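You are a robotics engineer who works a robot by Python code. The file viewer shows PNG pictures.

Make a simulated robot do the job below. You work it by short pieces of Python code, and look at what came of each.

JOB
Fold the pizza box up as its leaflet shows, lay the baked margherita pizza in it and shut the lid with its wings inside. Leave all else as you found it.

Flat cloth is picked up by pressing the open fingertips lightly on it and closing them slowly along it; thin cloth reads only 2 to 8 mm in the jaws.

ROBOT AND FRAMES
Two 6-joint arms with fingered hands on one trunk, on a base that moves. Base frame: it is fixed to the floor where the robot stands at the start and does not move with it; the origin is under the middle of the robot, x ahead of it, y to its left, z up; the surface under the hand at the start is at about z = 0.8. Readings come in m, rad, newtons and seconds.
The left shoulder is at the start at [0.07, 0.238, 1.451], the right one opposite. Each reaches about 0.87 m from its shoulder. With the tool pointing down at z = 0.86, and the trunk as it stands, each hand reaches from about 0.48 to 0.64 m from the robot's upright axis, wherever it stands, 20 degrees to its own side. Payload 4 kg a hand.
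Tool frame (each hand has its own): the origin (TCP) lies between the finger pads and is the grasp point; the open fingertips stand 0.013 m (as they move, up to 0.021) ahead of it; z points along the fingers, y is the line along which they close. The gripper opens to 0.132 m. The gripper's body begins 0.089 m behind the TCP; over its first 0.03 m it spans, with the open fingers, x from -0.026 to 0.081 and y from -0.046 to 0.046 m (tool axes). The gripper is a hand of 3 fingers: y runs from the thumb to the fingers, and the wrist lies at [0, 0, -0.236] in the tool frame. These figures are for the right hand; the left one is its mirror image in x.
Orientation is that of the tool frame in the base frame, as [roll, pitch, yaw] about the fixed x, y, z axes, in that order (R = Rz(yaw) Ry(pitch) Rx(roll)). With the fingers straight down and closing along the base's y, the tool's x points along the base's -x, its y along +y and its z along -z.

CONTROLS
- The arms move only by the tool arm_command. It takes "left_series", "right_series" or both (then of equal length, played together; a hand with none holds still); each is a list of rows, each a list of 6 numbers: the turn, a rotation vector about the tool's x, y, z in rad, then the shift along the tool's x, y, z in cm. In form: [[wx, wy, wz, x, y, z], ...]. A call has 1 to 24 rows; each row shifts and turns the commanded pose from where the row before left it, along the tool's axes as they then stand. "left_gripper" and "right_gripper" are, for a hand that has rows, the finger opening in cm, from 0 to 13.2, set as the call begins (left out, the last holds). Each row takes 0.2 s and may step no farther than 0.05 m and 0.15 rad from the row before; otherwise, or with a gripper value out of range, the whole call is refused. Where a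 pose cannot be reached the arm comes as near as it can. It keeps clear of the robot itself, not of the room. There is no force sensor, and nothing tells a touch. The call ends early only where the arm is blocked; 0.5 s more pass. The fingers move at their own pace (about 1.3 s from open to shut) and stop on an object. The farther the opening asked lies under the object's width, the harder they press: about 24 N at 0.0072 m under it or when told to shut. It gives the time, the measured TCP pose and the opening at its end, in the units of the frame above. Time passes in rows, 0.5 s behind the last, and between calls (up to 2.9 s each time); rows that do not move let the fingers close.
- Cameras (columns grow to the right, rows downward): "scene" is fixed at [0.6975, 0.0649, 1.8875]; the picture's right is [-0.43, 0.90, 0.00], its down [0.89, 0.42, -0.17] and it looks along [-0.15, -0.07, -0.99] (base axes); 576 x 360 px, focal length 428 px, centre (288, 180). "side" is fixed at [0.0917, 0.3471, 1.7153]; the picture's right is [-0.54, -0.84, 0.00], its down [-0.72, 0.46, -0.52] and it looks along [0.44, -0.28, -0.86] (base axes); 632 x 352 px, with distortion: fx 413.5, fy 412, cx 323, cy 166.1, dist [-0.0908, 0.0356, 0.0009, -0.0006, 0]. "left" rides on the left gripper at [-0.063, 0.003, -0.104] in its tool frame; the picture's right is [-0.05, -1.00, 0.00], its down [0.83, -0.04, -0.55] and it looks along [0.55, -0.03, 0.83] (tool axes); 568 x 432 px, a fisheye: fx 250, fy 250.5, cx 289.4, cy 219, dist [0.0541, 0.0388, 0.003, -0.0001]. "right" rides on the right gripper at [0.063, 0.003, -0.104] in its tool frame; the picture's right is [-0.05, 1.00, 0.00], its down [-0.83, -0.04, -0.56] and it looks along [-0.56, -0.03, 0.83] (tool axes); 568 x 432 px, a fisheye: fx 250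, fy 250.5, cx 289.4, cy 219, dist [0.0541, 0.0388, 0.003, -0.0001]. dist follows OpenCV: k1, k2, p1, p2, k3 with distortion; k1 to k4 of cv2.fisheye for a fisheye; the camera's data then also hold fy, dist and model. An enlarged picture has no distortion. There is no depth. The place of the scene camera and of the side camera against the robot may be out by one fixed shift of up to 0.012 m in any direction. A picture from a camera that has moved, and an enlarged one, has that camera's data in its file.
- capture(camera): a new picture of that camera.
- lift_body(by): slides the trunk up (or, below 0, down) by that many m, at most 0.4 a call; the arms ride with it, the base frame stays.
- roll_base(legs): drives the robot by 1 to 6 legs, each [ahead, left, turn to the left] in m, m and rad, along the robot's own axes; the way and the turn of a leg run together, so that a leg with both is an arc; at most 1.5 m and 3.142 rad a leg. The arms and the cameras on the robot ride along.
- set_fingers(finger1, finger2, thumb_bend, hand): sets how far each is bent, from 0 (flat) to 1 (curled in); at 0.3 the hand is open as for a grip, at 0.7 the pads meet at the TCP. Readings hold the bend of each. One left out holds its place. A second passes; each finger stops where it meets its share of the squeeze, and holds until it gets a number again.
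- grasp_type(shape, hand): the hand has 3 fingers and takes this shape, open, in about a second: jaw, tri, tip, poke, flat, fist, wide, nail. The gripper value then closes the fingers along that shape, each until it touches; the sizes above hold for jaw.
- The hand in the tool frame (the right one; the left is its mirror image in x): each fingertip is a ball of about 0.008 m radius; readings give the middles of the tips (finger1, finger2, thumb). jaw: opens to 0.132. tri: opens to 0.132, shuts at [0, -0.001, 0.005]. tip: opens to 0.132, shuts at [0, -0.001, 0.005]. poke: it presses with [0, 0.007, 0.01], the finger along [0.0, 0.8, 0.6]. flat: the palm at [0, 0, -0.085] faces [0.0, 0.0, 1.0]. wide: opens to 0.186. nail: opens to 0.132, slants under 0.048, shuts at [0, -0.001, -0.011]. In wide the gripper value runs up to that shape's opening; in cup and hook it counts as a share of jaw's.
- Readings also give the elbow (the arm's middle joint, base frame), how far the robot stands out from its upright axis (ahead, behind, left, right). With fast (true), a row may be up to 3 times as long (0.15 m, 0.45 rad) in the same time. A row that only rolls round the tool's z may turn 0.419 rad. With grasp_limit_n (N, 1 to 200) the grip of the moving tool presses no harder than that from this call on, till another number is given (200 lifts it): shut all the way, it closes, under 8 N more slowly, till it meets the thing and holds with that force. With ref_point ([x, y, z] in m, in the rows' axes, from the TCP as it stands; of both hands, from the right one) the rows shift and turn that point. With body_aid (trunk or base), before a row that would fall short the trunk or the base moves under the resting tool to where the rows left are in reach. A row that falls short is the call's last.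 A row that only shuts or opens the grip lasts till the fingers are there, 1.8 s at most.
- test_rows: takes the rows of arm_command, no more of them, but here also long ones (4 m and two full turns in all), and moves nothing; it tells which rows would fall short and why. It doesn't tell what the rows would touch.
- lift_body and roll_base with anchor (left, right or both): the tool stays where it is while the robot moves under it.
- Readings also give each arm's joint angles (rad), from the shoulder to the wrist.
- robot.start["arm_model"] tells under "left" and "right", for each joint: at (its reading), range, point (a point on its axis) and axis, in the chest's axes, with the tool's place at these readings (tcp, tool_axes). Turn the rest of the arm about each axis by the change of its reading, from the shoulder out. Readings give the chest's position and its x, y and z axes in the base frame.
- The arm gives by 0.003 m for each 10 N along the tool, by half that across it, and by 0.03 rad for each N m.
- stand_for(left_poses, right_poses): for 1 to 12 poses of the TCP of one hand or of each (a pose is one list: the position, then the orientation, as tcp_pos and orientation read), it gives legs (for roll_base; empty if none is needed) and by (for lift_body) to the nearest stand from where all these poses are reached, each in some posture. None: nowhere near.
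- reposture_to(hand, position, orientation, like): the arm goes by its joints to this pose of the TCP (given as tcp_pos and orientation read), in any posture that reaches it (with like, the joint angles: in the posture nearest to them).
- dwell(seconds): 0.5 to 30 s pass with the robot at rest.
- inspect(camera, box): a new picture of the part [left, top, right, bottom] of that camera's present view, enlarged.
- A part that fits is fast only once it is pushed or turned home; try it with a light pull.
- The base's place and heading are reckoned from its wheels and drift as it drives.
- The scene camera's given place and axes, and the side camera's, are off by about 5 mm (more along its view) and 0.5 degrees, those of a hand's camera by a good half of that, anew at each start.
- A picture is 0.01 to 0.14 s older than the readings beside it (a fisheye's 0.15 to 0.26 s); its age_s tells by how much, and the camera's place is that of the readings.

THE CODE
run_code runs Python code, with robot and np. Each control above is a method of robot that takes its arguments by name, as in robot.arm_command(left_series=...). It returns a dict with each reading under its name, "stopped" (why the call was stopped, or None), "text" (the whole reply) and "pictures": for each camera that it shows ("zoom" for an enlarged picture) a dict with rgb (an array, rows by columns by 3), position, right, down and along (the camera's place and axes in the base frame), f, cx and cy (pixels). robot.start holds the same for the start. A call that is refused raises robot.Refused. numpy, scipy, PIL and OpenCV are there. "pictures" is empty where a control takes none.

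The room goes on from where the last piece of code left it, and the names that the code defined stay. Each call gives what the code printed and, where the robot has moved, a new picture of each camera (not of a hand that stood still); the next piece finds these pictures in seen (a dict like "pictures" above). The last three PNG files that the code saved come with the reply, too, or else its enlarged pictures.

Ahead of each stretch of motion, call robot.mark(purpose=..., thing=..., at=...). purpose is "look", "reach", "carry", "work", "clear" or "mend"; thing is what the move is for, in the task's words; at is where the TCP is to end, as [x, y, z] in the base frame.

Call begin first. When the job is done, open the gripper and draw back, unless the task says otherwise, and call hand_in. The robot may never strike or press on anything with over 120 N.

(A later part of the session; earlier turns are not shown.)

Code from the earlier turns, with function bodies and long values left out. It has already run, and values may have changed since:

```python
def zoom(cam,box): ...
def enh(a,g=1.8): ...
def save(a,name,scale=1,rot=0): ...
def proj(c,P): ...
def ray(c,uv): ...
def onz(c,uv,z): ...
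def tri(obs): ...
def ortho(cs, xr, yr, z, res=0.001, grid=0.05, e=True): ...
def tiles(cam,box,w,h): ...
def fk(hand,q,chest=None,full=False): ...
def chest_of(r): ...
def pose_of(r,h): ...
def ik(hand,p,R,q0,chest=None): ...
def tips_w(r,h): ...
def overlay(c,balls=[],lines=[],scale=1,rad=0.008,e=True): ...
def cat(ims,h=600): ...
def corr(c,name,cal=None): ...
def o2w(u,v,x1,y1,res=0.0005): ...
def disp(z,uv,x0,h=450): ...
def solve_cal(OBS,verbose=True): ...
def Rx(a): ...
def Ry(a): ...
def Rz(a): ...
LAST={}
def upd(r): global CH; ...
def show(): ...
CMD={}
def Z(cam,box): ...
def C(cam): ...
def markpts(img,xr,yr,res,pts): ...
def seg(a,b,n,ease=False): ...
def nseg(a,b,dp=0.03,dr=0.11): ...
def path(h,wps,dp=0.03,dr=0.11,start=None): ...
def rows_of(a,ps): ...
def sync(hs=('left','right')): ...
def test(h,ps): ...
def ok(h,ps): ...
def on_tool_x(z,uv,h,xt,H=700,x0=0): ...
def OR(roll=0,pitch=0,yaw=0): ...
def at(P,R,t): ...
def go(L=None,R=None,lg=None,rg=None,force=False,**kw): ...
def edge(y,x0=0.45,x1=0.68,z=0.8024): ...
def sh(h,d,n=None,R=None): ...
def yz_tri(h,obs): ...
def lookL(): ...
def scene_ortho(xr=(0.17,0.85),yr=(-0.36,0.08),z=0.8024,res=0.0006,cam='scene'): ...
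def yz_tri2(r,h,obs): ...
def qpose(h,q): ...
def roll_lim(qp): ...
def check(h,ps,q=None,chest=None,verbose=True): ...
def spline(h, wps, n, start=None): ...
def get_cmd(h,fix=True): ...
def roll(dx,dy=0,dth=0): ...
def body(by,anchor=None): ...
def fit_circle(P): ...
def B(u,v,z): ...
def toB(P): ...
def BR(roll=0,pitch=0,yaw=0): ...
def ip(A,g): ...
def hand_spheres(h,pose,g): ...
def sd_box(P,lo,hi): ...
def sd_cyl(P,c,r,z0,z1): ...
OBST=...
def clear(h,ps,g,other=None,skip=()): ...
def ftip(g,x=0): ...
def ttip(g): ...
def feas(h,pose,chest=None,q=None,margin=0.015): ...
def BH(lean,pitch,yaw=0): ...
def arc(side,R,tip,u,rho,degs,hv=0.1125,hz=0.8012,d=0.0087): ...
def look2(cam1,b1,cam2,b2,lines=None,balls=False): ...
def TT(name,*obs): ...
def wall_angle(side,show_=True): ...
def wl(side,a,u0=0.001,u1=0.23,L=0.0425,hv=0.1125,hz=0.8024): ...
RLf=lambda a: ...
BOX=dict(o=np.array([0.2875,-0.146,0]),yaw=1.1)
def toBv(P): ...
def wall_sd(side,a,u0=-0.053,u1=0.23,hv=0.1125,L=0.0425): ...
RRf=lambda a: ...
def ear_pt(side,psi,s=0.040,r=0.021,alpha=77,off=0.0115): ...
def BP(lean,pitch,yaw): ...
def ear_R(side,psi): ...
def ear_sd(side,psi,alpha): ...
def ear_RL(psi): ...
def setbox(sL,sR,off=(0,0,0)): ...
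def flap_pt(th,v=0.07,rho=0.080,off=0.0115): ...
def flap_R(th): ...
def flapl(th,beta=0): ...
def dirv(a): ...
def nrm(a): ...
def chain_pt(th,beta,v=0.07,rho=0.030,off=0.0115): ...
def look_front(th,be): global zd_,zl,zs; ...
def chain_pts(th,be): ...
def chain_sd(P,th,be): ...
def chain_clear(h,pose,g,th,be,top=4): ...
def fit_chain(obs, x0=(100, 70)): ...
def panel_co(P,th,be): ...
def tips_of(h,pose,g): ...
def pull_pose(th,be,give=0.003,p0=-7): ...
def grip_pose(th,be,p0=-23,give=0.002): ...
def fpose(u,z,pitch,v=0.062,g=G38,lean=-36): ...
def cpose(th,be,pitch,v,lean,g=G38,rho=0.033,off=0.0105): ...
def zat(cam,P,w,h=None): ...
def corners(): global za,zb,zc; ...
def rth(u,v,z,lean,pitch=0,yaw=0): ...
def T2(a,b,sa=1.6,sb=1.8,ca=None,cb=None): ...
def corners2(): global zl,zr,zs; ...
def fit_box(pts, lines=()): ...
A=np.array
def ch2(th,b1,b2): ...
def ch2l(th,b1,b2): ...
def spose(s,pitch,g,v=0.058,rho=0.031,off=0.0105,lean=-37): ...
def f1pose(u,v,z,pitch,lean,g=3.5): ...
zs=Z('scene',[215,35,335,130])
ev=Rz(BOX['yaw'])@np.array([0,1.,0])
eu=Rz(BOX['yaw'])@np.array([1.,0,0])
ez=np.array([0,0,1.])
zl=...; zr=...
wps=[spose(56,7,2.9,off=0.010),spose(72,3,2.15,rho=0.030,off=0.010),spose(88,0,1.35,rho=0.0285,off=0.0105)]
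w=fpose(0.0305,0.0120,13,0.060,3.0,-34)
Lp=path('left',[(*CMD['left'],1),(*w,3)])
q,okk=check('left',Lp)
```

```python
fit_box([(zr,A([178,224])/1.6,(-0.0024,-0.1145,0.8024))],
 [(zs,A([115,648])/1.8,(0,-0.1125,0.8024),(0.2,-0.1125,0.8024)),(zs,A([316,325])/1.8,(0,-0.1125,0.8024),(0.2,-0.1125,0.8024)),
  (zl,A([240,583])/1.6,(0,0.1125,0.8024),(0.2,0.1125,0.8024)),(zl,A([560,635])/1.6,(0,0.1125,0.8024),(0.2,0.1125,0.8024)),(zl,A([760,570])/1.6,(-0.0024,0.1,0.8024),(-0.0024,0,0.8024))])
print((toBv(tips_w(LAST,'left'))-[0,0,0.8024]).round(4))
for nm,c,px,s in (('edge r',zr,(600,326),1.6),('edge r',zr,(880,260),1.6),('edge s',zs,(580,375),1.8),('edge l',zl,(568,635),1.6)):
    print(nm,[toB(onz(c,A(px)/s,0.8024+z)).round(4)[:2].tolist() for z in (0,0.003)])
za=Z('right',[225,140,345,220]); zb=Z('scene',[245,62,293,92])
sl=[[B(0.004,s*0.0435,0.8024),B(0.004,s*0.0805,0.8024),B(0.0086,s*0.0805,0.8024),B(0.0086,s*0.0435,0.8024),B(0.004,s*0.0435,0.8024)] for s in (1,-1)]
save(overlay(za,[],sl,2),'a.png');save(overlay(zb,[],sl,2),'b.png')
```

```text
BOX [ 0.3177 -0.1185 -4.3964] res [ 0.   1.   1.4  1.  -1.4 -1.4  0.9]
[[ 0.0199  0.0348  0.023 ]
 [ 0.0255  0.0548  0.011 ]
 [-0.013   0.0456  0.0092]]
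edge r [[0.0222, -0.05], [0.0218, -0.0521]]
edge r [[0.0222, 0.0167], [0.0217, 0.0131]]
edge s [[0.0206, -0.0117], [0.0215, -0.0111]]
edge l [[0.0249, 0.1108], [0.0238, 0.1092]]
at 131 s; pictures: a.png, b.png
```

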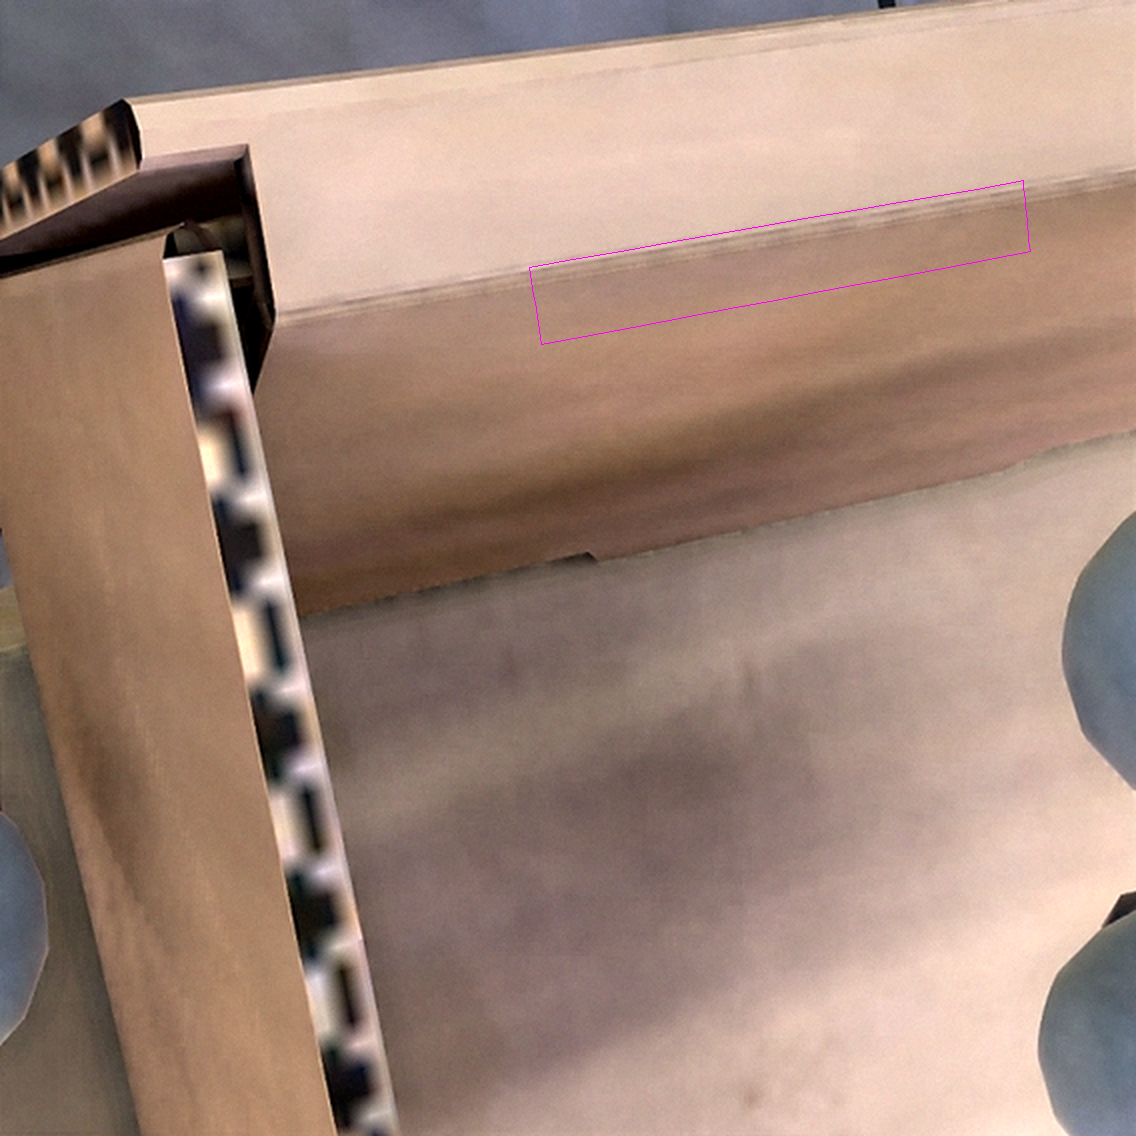

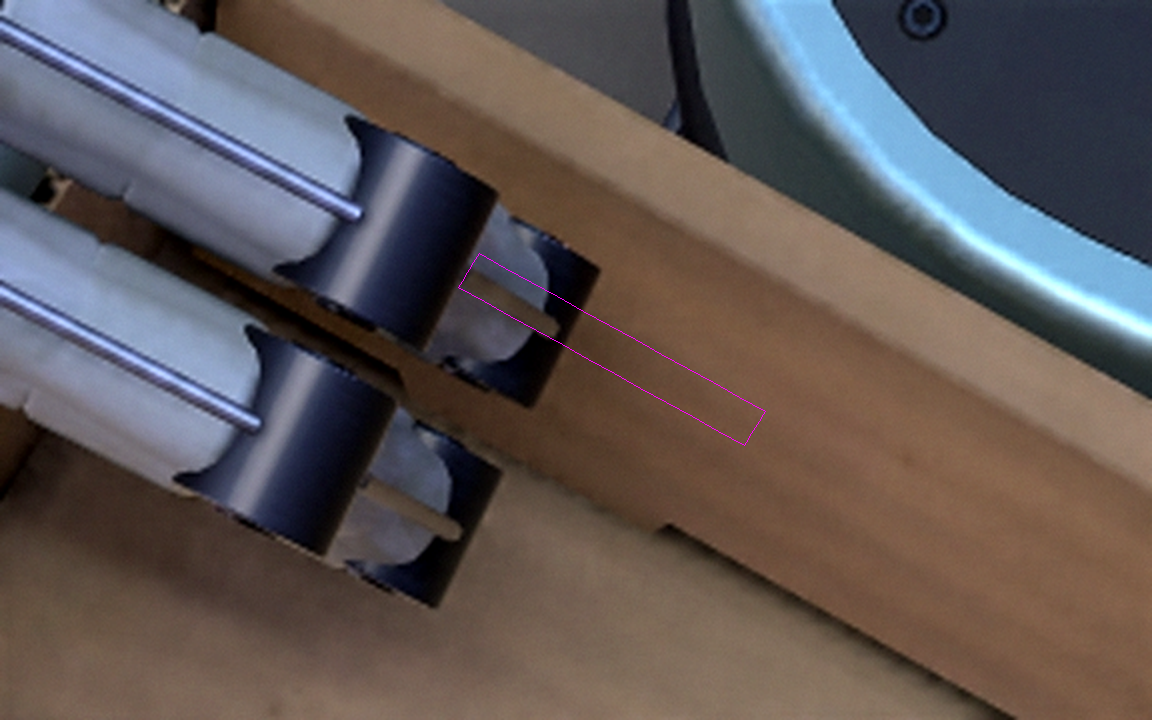

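```python
OBST['wallR']=wall_sd(-1,91,u0=0.0); OBST['wallL']=wall_sd(1,91,u0=0.0)
def front_sd(P):
    Q=toBv(P); q=np.c_[Q[:,0],Q[:,2]-0.8024]; pts=np.array([[-0.0012,0],[-0.004,0.045],[0.005,0.043],[0.021,0.001]]); D=[]
    for i in range(3):
        a,b=pts[i],pts[i+1]; t=np.clip((q-a)@(b-a)/((b-a)@(b-a)),0,1)
        D.append(np.hypot(np.linalg.norm(q-a-t[:,None]*(b-a),axis=1),np.maximum(np.abs(Q[:,1])-0.1145,0))-0.0012)
    return np.min(D,0)
OBST['flap']=front_sd
def rpose(u,v,z,pitch,lean,g): return at(B(u,v,0.8024+z),BH(lean,pitch,-89),ftip(g,-0.012))
for v,lean,pitch in ((-0.056,47,5),(-0.060,45,5),(-0.064,43,5),(-0.068,41,5),(-0.060,45,-3),(-0.064,42,-3)):
    w=rpose(0.033,v,0.0115,pitch,lean,3.6); print(v,lean,pitch,(toBv(tips_of('right',w,3.6))-[0,0,0.8024]).round(3).tolist())
    ps=path('right',[(*w,12)]); check('right',ps); clear('right',[w],3.6,([pose_of(LAST,'left')],2)); clear('right',[rpose(0.0165,v,0.0115,pitch,lean,1.2)],1.2,skip=('flap',))
```

```text
-0.056 47 5 [[0.031, -0.04, 0.029], [0.033, -0.056, 0.011], [-0.022, -0.049, 0.016]]
right n 12 jmargin 0.12 body 0.009 elbow 1.29 err 0.0000 jump 0.11 bad [] q [ 0.08 -0.15  0.    1.58  0.66 -1.52  0.04]
right clear: {'table': '6mm@0 f2_0', 'wallR': '6mm@0 f2_2', 'flap': '6mm@0 f2_0', 'hand': '59mm@0 f1_0'}
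right clear: {'table': '6mm@0 f2_0', 'wallR': '6mm@0 f2_2'}
-0.06 45 5 [[0.031, -0.043, 0.028], [0.033, -0.06, 0.011], [-0.022, -0.053, 0.015]]
right n 12 jmargin 0.12 body 0.001 elbow 1.30 err 0.0000 jump 0.11 bad [] q [ 0.08 -0.16  0.    1.6   0.62 -1.53  0.05]
right clear: {'table': '6mm@0 f2_0', 'wallR': '6mm@0 f2_2', 'flap': '6mm@0 f2_0'}
right clear: {'table': '6mm@0 f2_0', 'wallR': '7mm@0 f2_2'}
-0.064 43 5 [[0.031, -0.046, 0.028], [0.033, -0.064, 0.011], [-0.022, -0.057, 0.015]]
right n 12 jmargin 0.12 body -0.007 elbow 1.30 err 0.0000 jump 0.12 bad [11] q [ 0.08 -0.17  0.    1.61  0.58 -1.55  0.06]
right clear: {'table': '6mm@0 f2_0', 'wallR': '5mm@0 f2_2', 'flap': '6mm@0 f2_0'}
right clear: {'table': '6mm@0 f2_0', 'wallR': '6mm@0 f2_2'}
-0.068 41 5 [[0.031, -0.05, 0.027], [0.033, -0.068, 0.011], [-0.022, -0.06, 0.015]]
right n 12 jmargin 0.12 body -0.016 elbow 1.30 err 0.0000 jump 0.12 bad [11] q [ 0.08 -0.17  0.    1.63  0.53 -1.56  0.07]
right clear: {'table': '6mm@0 f2_0', 'wallR': '4mm@0 f2_2', 'flap': '6mm@0 f2_0'}
right clear: {'table': '6mm@0 f2_0', 'wallR': '4mm@0 f2_2'}
-0.06 45 -3 [[0.033, -0.043, 0.028], [0.033, -0.06, 0.011], [-0.02, -0.053, 0.023]]
right n 12 jmargin 0.11 body 0.016 elbow 1.29 err 0.0000 jump 0.12 bad [] q [ 0.15 -0.14  0.    1.52  0.65 -1.62  0.15]
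right clear: {'table': '6mm@0 f2_0', 'wallR': '5mm@0 f2_2', 'flap': '6mm@0 f2_0'}
right clear: {'table': '6mm@0 f2_0', 'wallR': '4mm@0 f2_2'}
-0.064 42 -3 [[0.033, -0.046, 0.028], [0.033, -0.064, 0.011], [-0.02, -0.057, 0.023]]
right n 12 jmargin 0.11 body 0.000 elbow 1.29 err 0.0000 jump 0.12 bad [] q [ 0.16 -0.16  0.    1.54  0.58 -1.65  0.16]
right clear: {'table': '6mm@0 f2_0', 'wallR': '4mm@0 f2_2', 'flap': '6mm@0 f2_0'}
right clear: {'table': '6mm@0 f2_0', 'wallR': '5mm@0 f2_2'}
at 131 s; pictures: none, as the robot has not moved
```

```python
wf=rpose(0.0335,-0.0555,0.0120,3,47,3.7)
p0,R0=CMD['right']
Rw=[(p0+0.025*ez-0.004*ev,BH(31,-13,-8)),(p0+0.058*ez-0.002*ev,BH(38,-6,-38)),(wf[0]+0.052*ez-0.010*ev,BH(46,1,-80)),(wf[0]+0.028*ez,wf[1]),wf]
Rp=spline('right',Rw,17); q,okk=check('right',Rp); clear('right',Rp,[5,4.3]+[3.7]*15,([pose_of(LAST,'left')],2)); print(np.round([np.abs(r[:3]).max() for r in np.array(rows_of(CMD['right'],Rp))],2))
```

```text
right n 17 jmargin 0.08 body -0.000 elbow 1.39 err 0.0000 jump 0.11 bad [15] q [ 0.1  -0.15  0.    1.56  0.67 -1.54  0.07]
right clear: {'table': '6mm@16 f2_0', 'wallR': '6mm@1 th_0', 'flap': '6mm@16 f2_0', 'hand': '58mm@16 f1_0'}
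[0.08 0.08 0.09 0.09 0.09 0.09 0.09 0.09 0.09 0.09 0.09 0.09 0.09 0.09 0.09 0.08 0.  ]
at 131 s; pictures: none, as the robot has not moved
```

```python
wf=rpose(0.0335,-0.0555,0.0120,2,48,3.7)
Rw=[(p0+0.025*ez-0.005*ev,BH(31,-13,-8)),(p0+0.058*ez-0.003*ev,BH(39,-7,-38)),(wf[0]+0.052*ez-0.012*ev,BH(47,0,-80)),(wf[0]+0.028*ez-0.003*ev,wf[1]),wf]
Rp=spline('right',Rw,15); q,okk=check('right',Rp); clear('right',Rp,[5,4.3]+[3.7]*13,([pose_of(LAST,'left')],2))
if okk:
    robot.mark(purpose='reach',thing='front wall over the right tab',at=wf[0].tolist())
    go(R=Rp,rg=3.7); show(); print((toBv(tips_w(LAST,'right'))-[0,0,0.8024]).round(4))
    zr=Z('right',[160,60,420,380]); zs=Z('scene',[215,35,335,130]); save(enh(zr['rgb']),'a.png',1.6);save(enh(zs['rgb']),'c.png',1.8)
```

```text
right n 15 jmargin 0.08 body 0.019 elbow 1.40 err 0.0000 jump 0.12 bad [] q [ 0.11 -0.14  0.    1.55  0.7  -1.54  0.07]
right clear: {'table': '6mm@14 f2_0', 'wallR': '5mm@14 f2_2', 'flap': '6mm@14 f2_0', 'hand': '59mm@14 f1_0'}
left [ 0.3287 -0.0811  0.8068] gap 0.0174 nail  err(mm) [-0.   0.8  0.3] rot 0.005 
   q [0.072, -0.127, 0.0, 1.676, 0.478, -1.562, -0.113] 
   tips [[0.3386, -0.0857, 0.8261], [0.3475, -0.0659, 0.8138], [0.3096, -0.0728, 0.8127]] 
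   tool [[-0.0122, 0.0145, -0.0114], [0.0124, 0.0188, -0.0113], [-0.0001, -0.0177, -0.0125]]
right [ 0.3211 -0.1593  0.8137] gap 0.0369 nail  err(mm) [ 0.2 -0.4 -1.4] rot 0.005 
   q [0.098, -0.14, 0.0, 1.564, 0.691, -1.545, 0.077] 
   tips [[0.3463, -0.1611, 0.8316], [0.3464, -0.1773, 0.8135], [0.2918, -0.1666, 0.8211]] 
   tool [[0.0123, 0.0261, -0.0112], [-0.012, 0.0264, -0.011], [0.0003, -0.0283, -0.0128]]
chest [-0.1438, -0.1461, 1.287] base [-0.1433, -0.1456, 0.002] t 134.1
[[ 0.0317 -0.0403  0.0292]
 [ 0.033  -0.0565  0.0111]
 [-0.0221 -0.05    0.0187]]
at 134 s; pictures: scene, right, side, a.png, c.png
```

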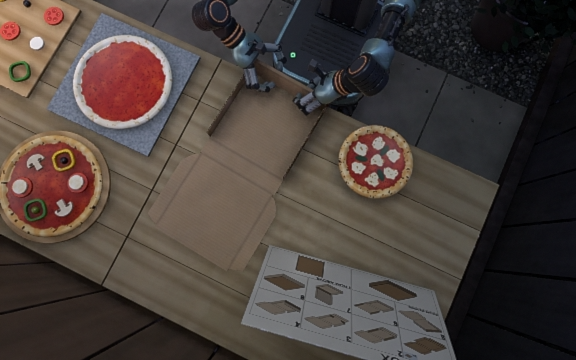

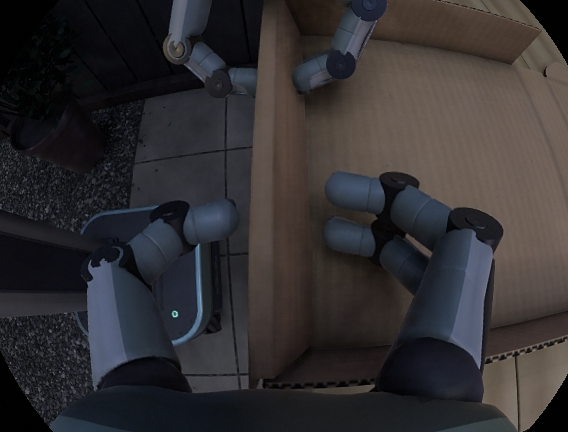

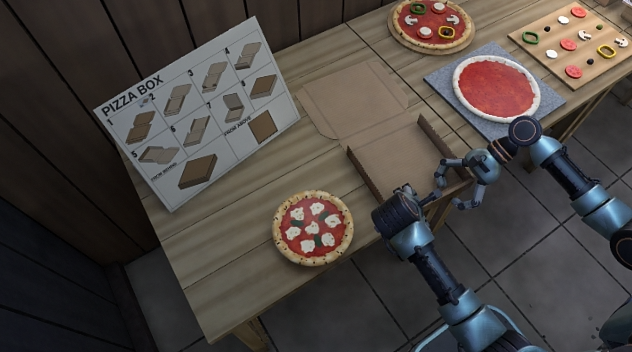

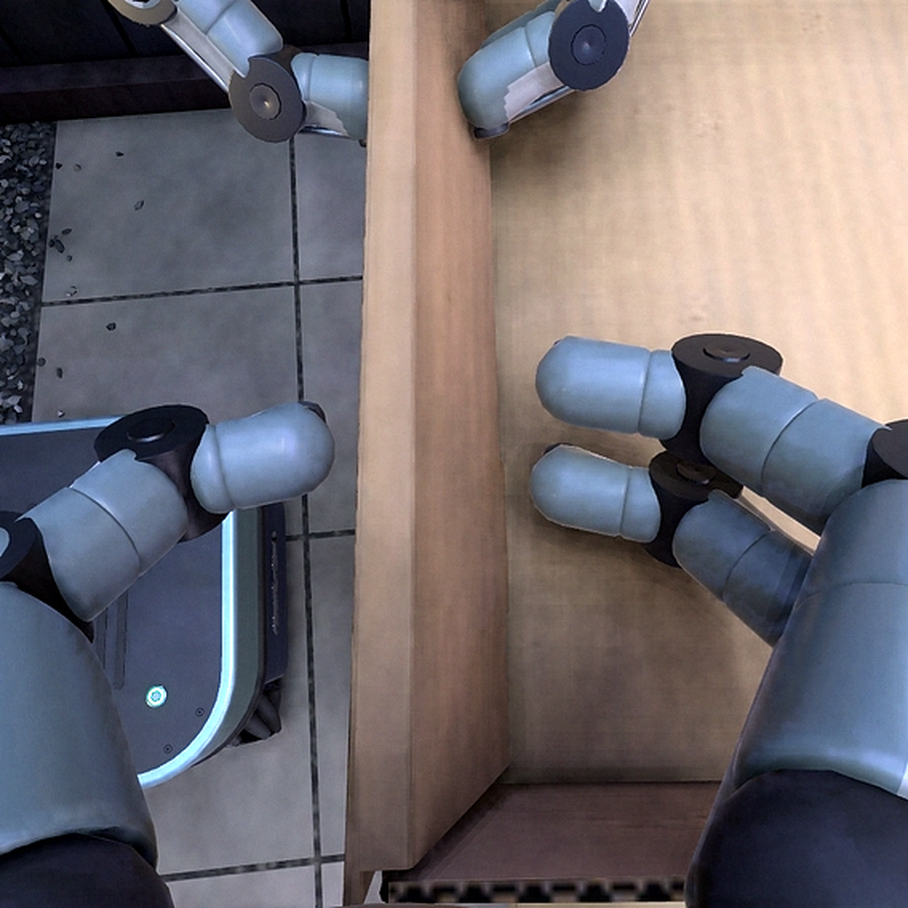

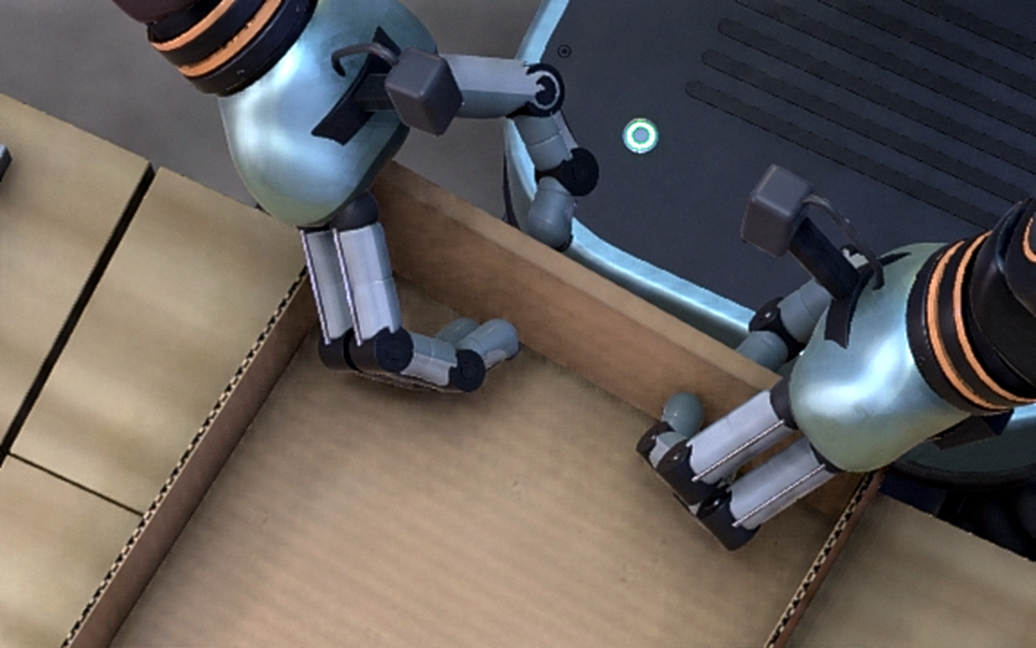

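```python
eu=Rz(BOX['yaw'])@np.array([1.,0,0]); ev=Rz(BOX['yaw'])@np.array([0,1.,0])
robot.mark(purpose='work',thing='inner panel tabs into the slots',at=CMD['right'][0].tolist())
Rp=path('right',[(CMD['right'][0]+0.001*ez,CMD['right'][1],2),(CMD['right'][0]-0.002*eu+0.001*ez,CMD['right'][1],3)])
Lp=path('left',[(*CMD['left'],2),(CMD['left'][0]-0.002*eu,CMD['left'][1],3)])
go(L=Lp,R=Rp,rg=0.0,lg=0.0,grasp_limit_n=200); show(); print((toBv(tips_w(LAST,'right'))-[0,0,0.8024]).round(4),(toBv(tips_w(LAST,'left'))-[0,0,0.8024]).round(4))
zr=Z('right',[160,60,420,380]); zs=Z('scene',[215,35,335,130]); save(enh(zr['rgb']),'a.png',1.6);save(enh(zs['rgb']),'c.png',1.8)
```

```text
left [ 0.3263 -0.0819  0.8063] gap 0.0121 nail  err(mm) [-0.4 -0.2 -0.2] rot 0.007 
   q [0.068, -0.127, 0.0, 1.679, 0.476, -1.566, -0.112] 
   tips [[0.3345, -0.0854, 0.8253], [0.3387, -0.0654, 0.8126], [0.3089, -0.0733, 0.812]] 
   tool [[-0.0115, 0.0127, -0.0121], [0.0125, 0.0123, -0.0125], [0.0006, -0.0161, -0.0122]]
right [ 0.3193 -0.1586  0.8151] gap 0.0108 nail  err(mm) [ 0.4  0.1 -1. ] rot 0.006 
   q [0.089, -0.141, 0.0, 1.573, 0.689, -1.545, 0.077] 
   tips [[0.3293, -0.1595, 0.8315], [0.3311, -0.1767, 0.8153], [0.3043, -0.1674, 0.8227]] 
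   tool [[0.0116, 0.0109, -0.0108], [-0.0119, 0.013, -0.0125], [-0.0004, -0.0139, -0.0128]]
chest [-0.1439, -0.1459, 1.287] base [-0.1433, -0.1456, 0.002] t 136.4
[[ 0.0147 -0.0401  0.0291]
 [ 0.0178 -0.0571  0.0129]
 [-0.0096 -0.0498  0.0203]] [[ 0.0142  0.0343  0.0229]
 [ 0.0168  0.0545  0.0102]
 [-0.0123  0.0443  0.0096]]
at 137 s; pictures: scene, right, left, side, a.png, c.png
```

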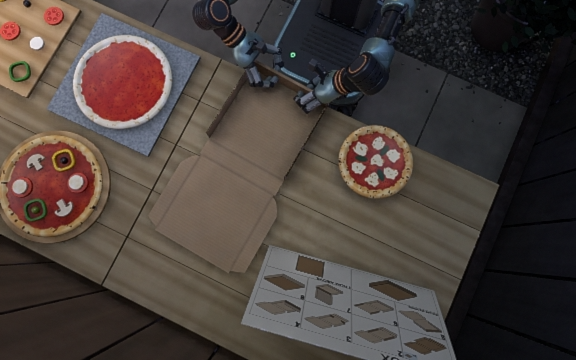

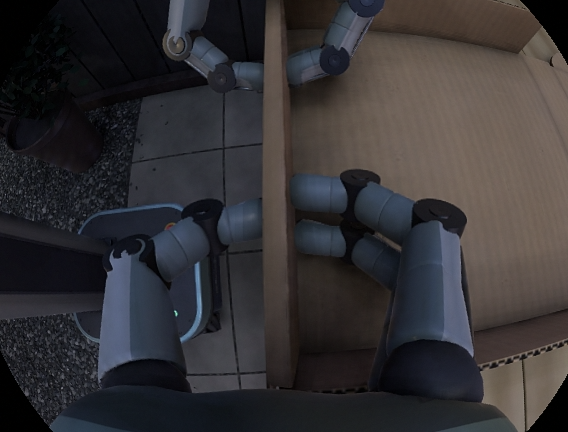

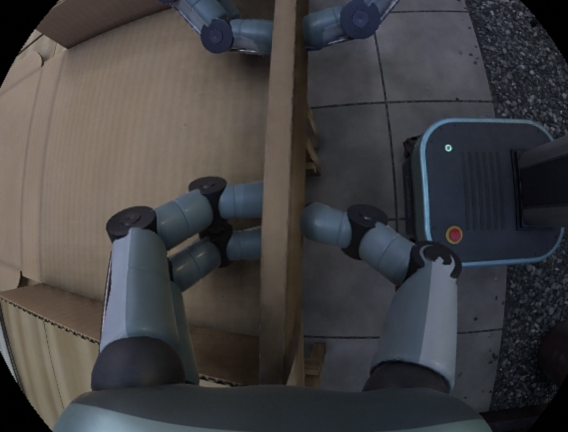

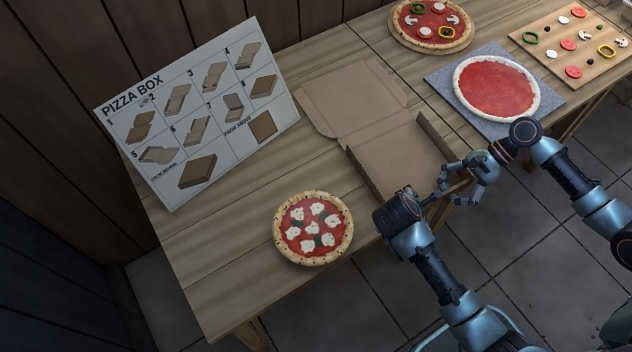

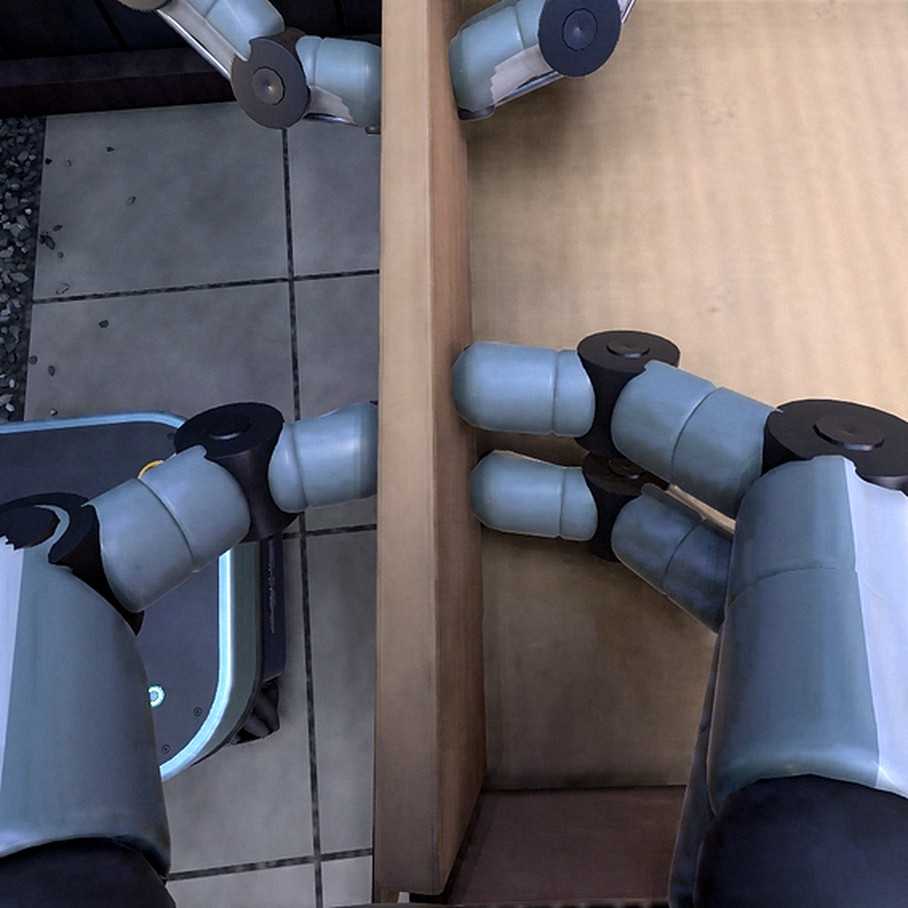

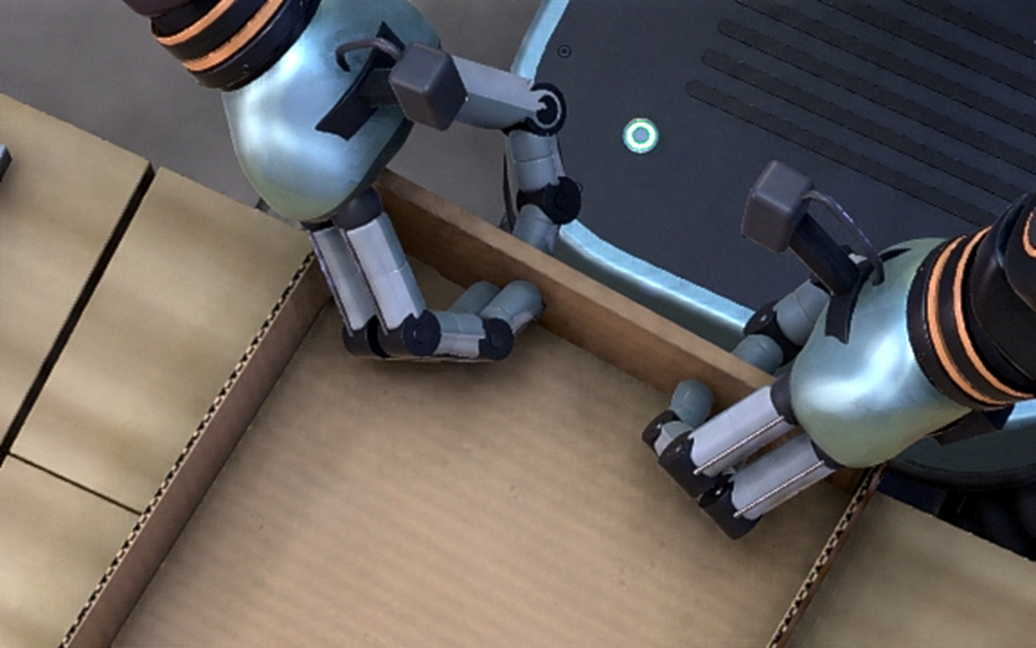

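```python
za=Z('right',[255,250,345,400]); zb=Z('scene',[240,55,330,125]); zc=Z('left',[225,40,325,200])
save(enh(za['rgb']),'a.png',1.8);save(enh(zb['rgb']),'b.png',2.2);save(enh(zc['rgb']),'c.png',1.8)
print(LAST['left_finger_gap'],LAST['right_finger_gap'])
```

```text
0.0121 0.0108
at 137 s; pictures: a.png, b.png, c.png
```

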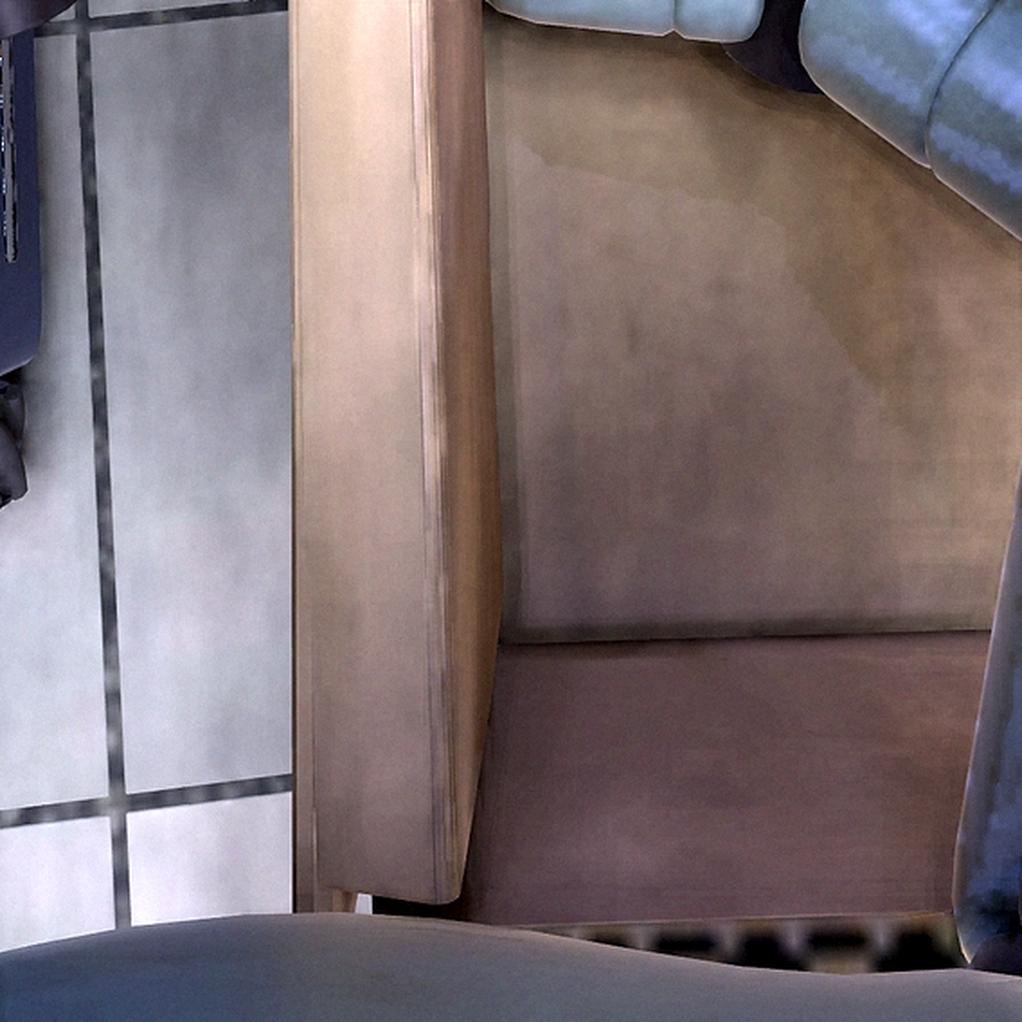

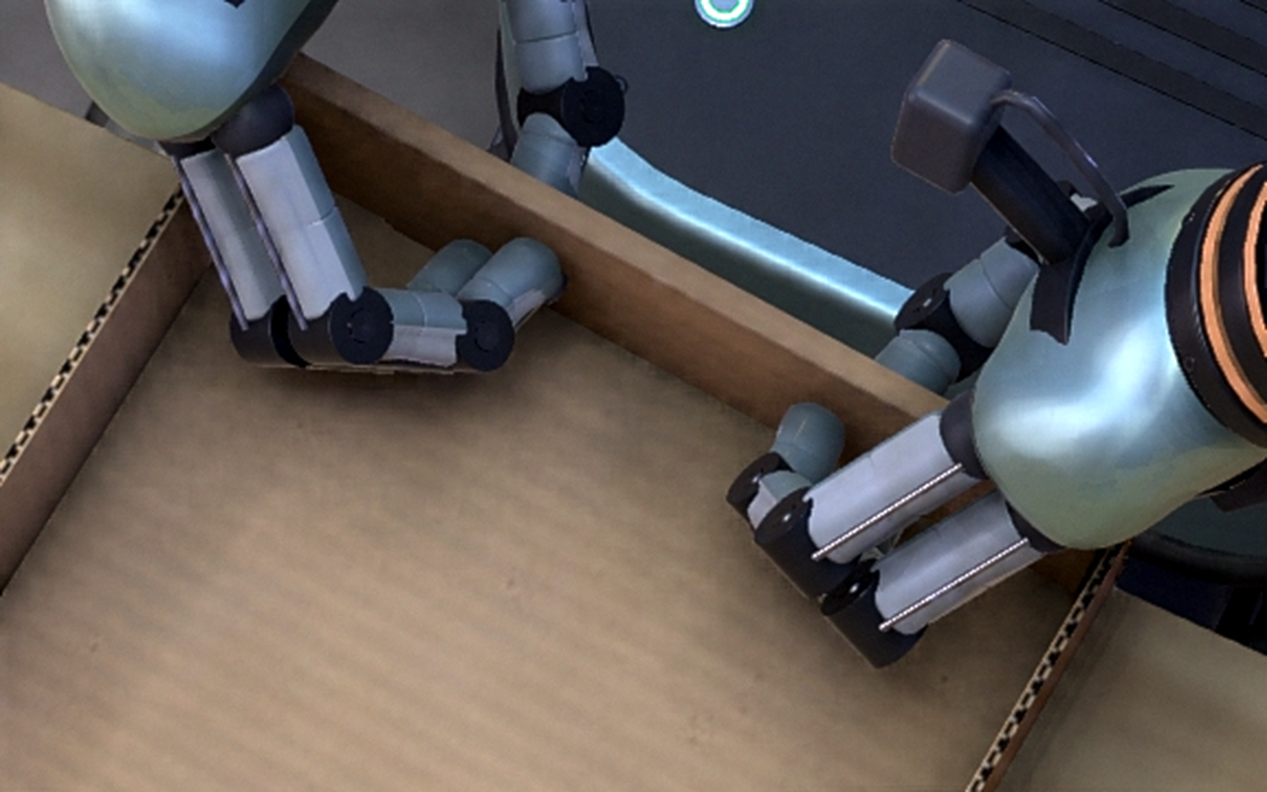

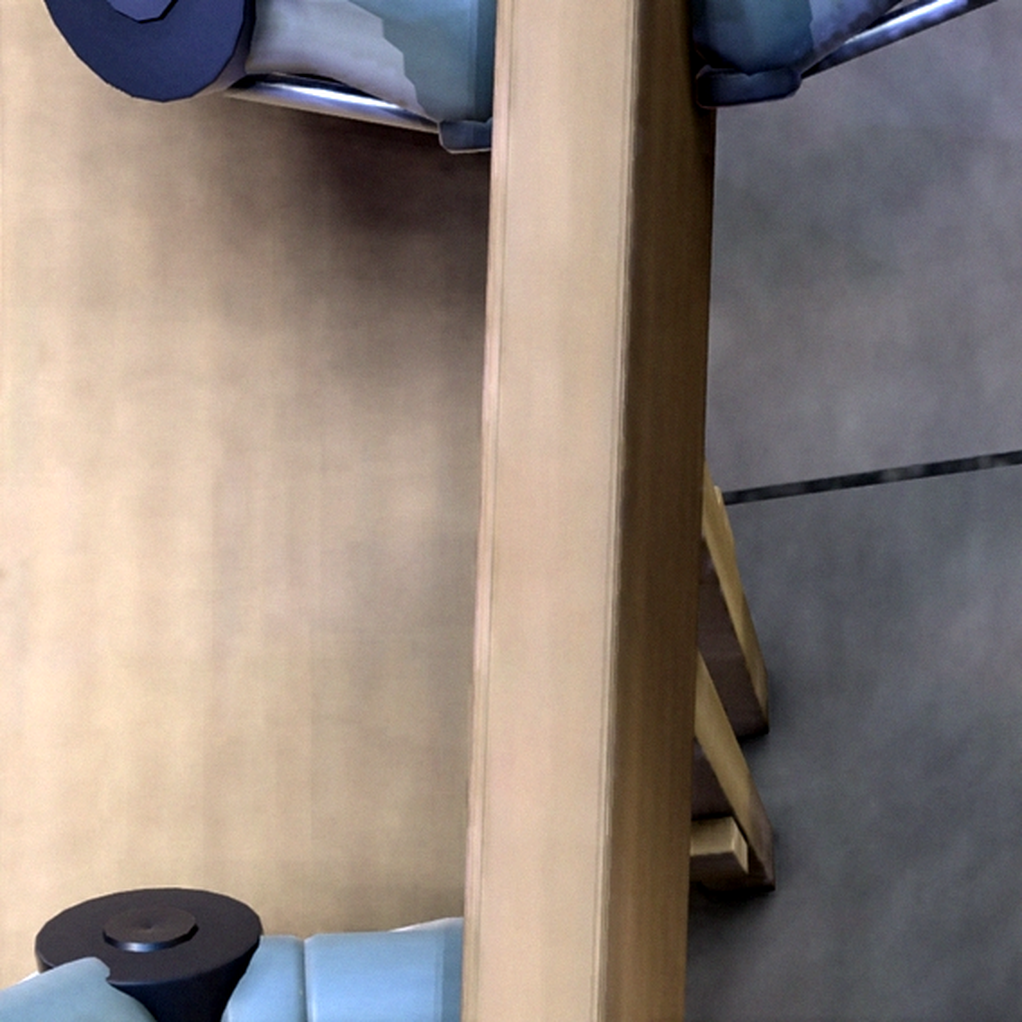

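```python
r=upd(robot.dwell(seconds=1.5)); print(LAST['left_finger_gap'],LAST['right_finger_gap']); print(LAST['left_fingertips'],LAST['right_fingertips']); print(r['text'][:1500])
```

```text
0.007 0.0061
[[-0.011, 0.0101, -0.0118], [0.0117, 0.0091, -0.0114], [-0.0002, -0.0142, -0.0114]] [[0.0119, 0.0098, -0.011], [-0.0115, 0.0104, -0.0124], [0.0001, -0.0121, -0.014]]
clock: 138.7
left_tcp_pos: [0.3262, -0.082, 0.8065]
left_orientation: [2.855, 0.566, 1.341]
left_finger_gap: 0.007
left_shape: nail
left_bend: [0.74, 0.74, 0.57]
left_fingertips: [[-0.011, 0.0101, -0.0118], [0.0117, 0.0091, -0.0114], [-0.0002, -0.0142, -0.0114]]
left_joint angles: [0.066, -0.129, 0.0, 1.682, 0.471, -1.566, -0.11]
left_elbow: [-0.0296, 0.053, 0.971]
right_tcp_pos: [0.3196, -0.1587, 0.8159]
right_orientation: [3.067, -0.837, 1.553]
right_finger_gap: 0.0061
right_shape: nail
right_bend: [0.74, 0.74, 0.89]
right_fingertips: [[0.0119, 0.0098, -0.011], [-0.0115, 0.0104, -0.0124], [0.0001, -0.0121, -0.014]]
right_joint angles: [0.091, -0.14, 0.0, 1.573, 0.691, -1.545, 0.079]
right_elbow: [-0.0184, -0.3375, 0.9762]
trunk travel left (down, up): [-0.732, 0.208]
robot x, y, heading: [-0.1433, -0.1456, 0.002]
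stands out: [0.535, 0.271, 0.299, 0.3]
chest position: [-0.1441, -0.1461, 1.287]
chest axes: [[1.0, 0.0025, -0.0016], [-0.0025, 1.0, 0.0001], [0.0016, -0.0001, 1.0]]
at 139 s; pictures: scene, side
```

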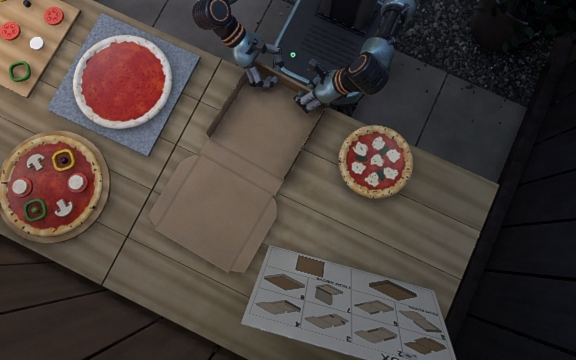

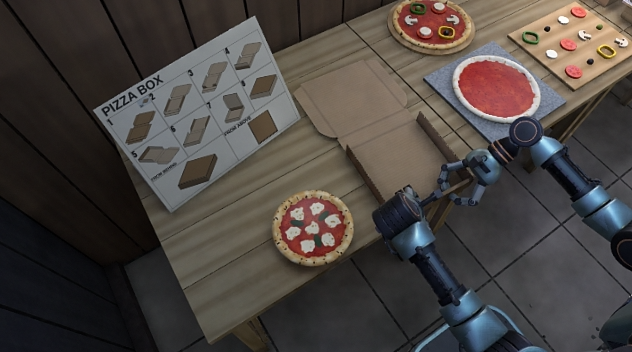

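```python
za=Z('right',[255,230,345,400]); zb=Z('scene',[245,62,305,102]); zc=Z('right',[240,20,340,190])
save(enh(za['rgb']),'a.png',1.8);save(enh(zb['rgb']),'b.png',2.2);save(enh(zc['rgb']),'c.png',1.8)
```

```text
at 139 s; pictures: a.png, b.png, c.png
```

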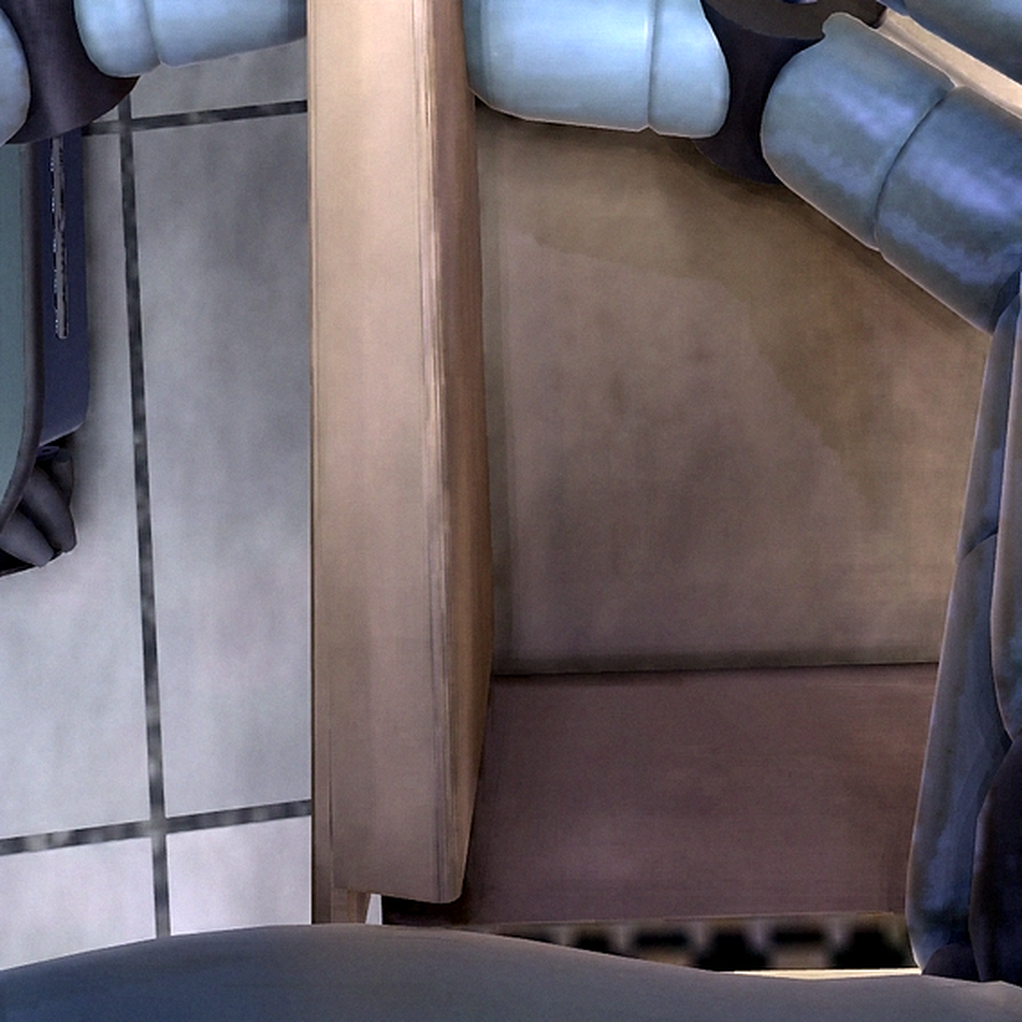

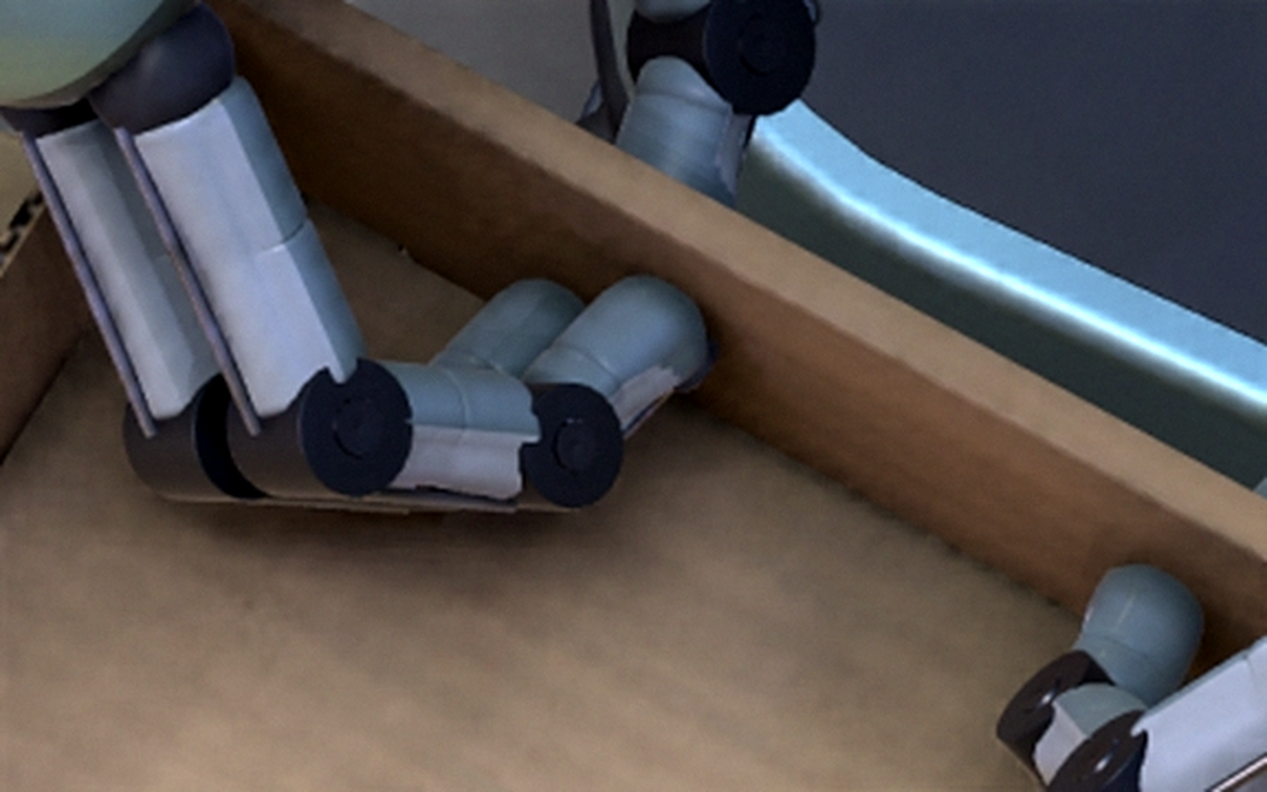

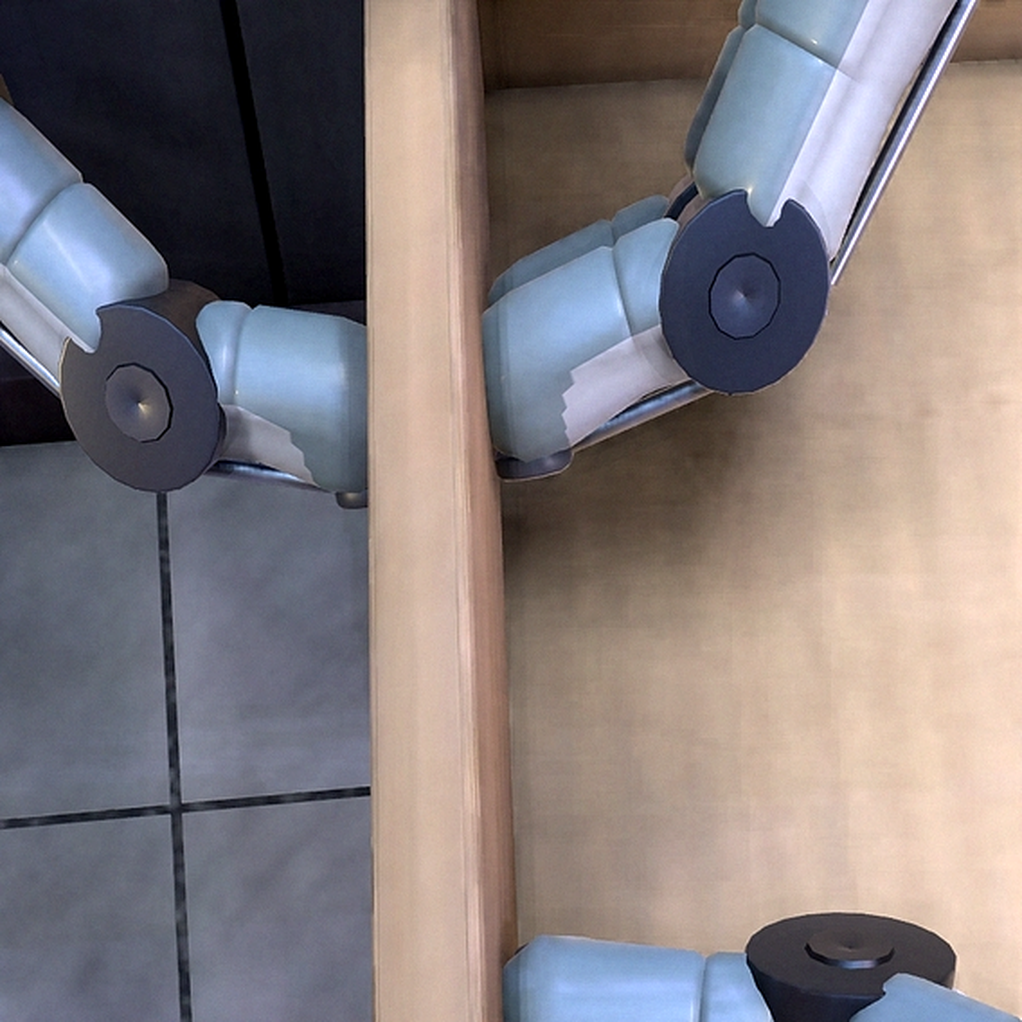

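```python
r=upd(robot.dwell(seconds=1.0)); print(LAST['left_finger_gap'],LAST['right_finger_gap']); print(LAST['left_fingertips'],LAST['right_fingertips'])
zs=Z('scene',[130,30,350,290]); zd_=Z('side',[280,40,520,260]); zb=Z('scene',[255,68,285,88])
save(enh(zs['rgb']),'a.png',1.6);save(enh(zd_['rgb']),'b.png',1.8);save(enh(zb['rgb']),'c.png',1.8)
```

```text
0.007 0.0061
[[-0.011, 0.0101, -0.0118], [0.0117, 0.0091, -0.0114], [-0.0002, -0.0142, -0.0114]] [[0.0119, 0.0098, -0.011], [-0.0115, 0.0104, -0.0124], [0.0001, -0.0121, -0.014]]
at 140 s; pictures: scene, side, a.png, b.png, c.png
```

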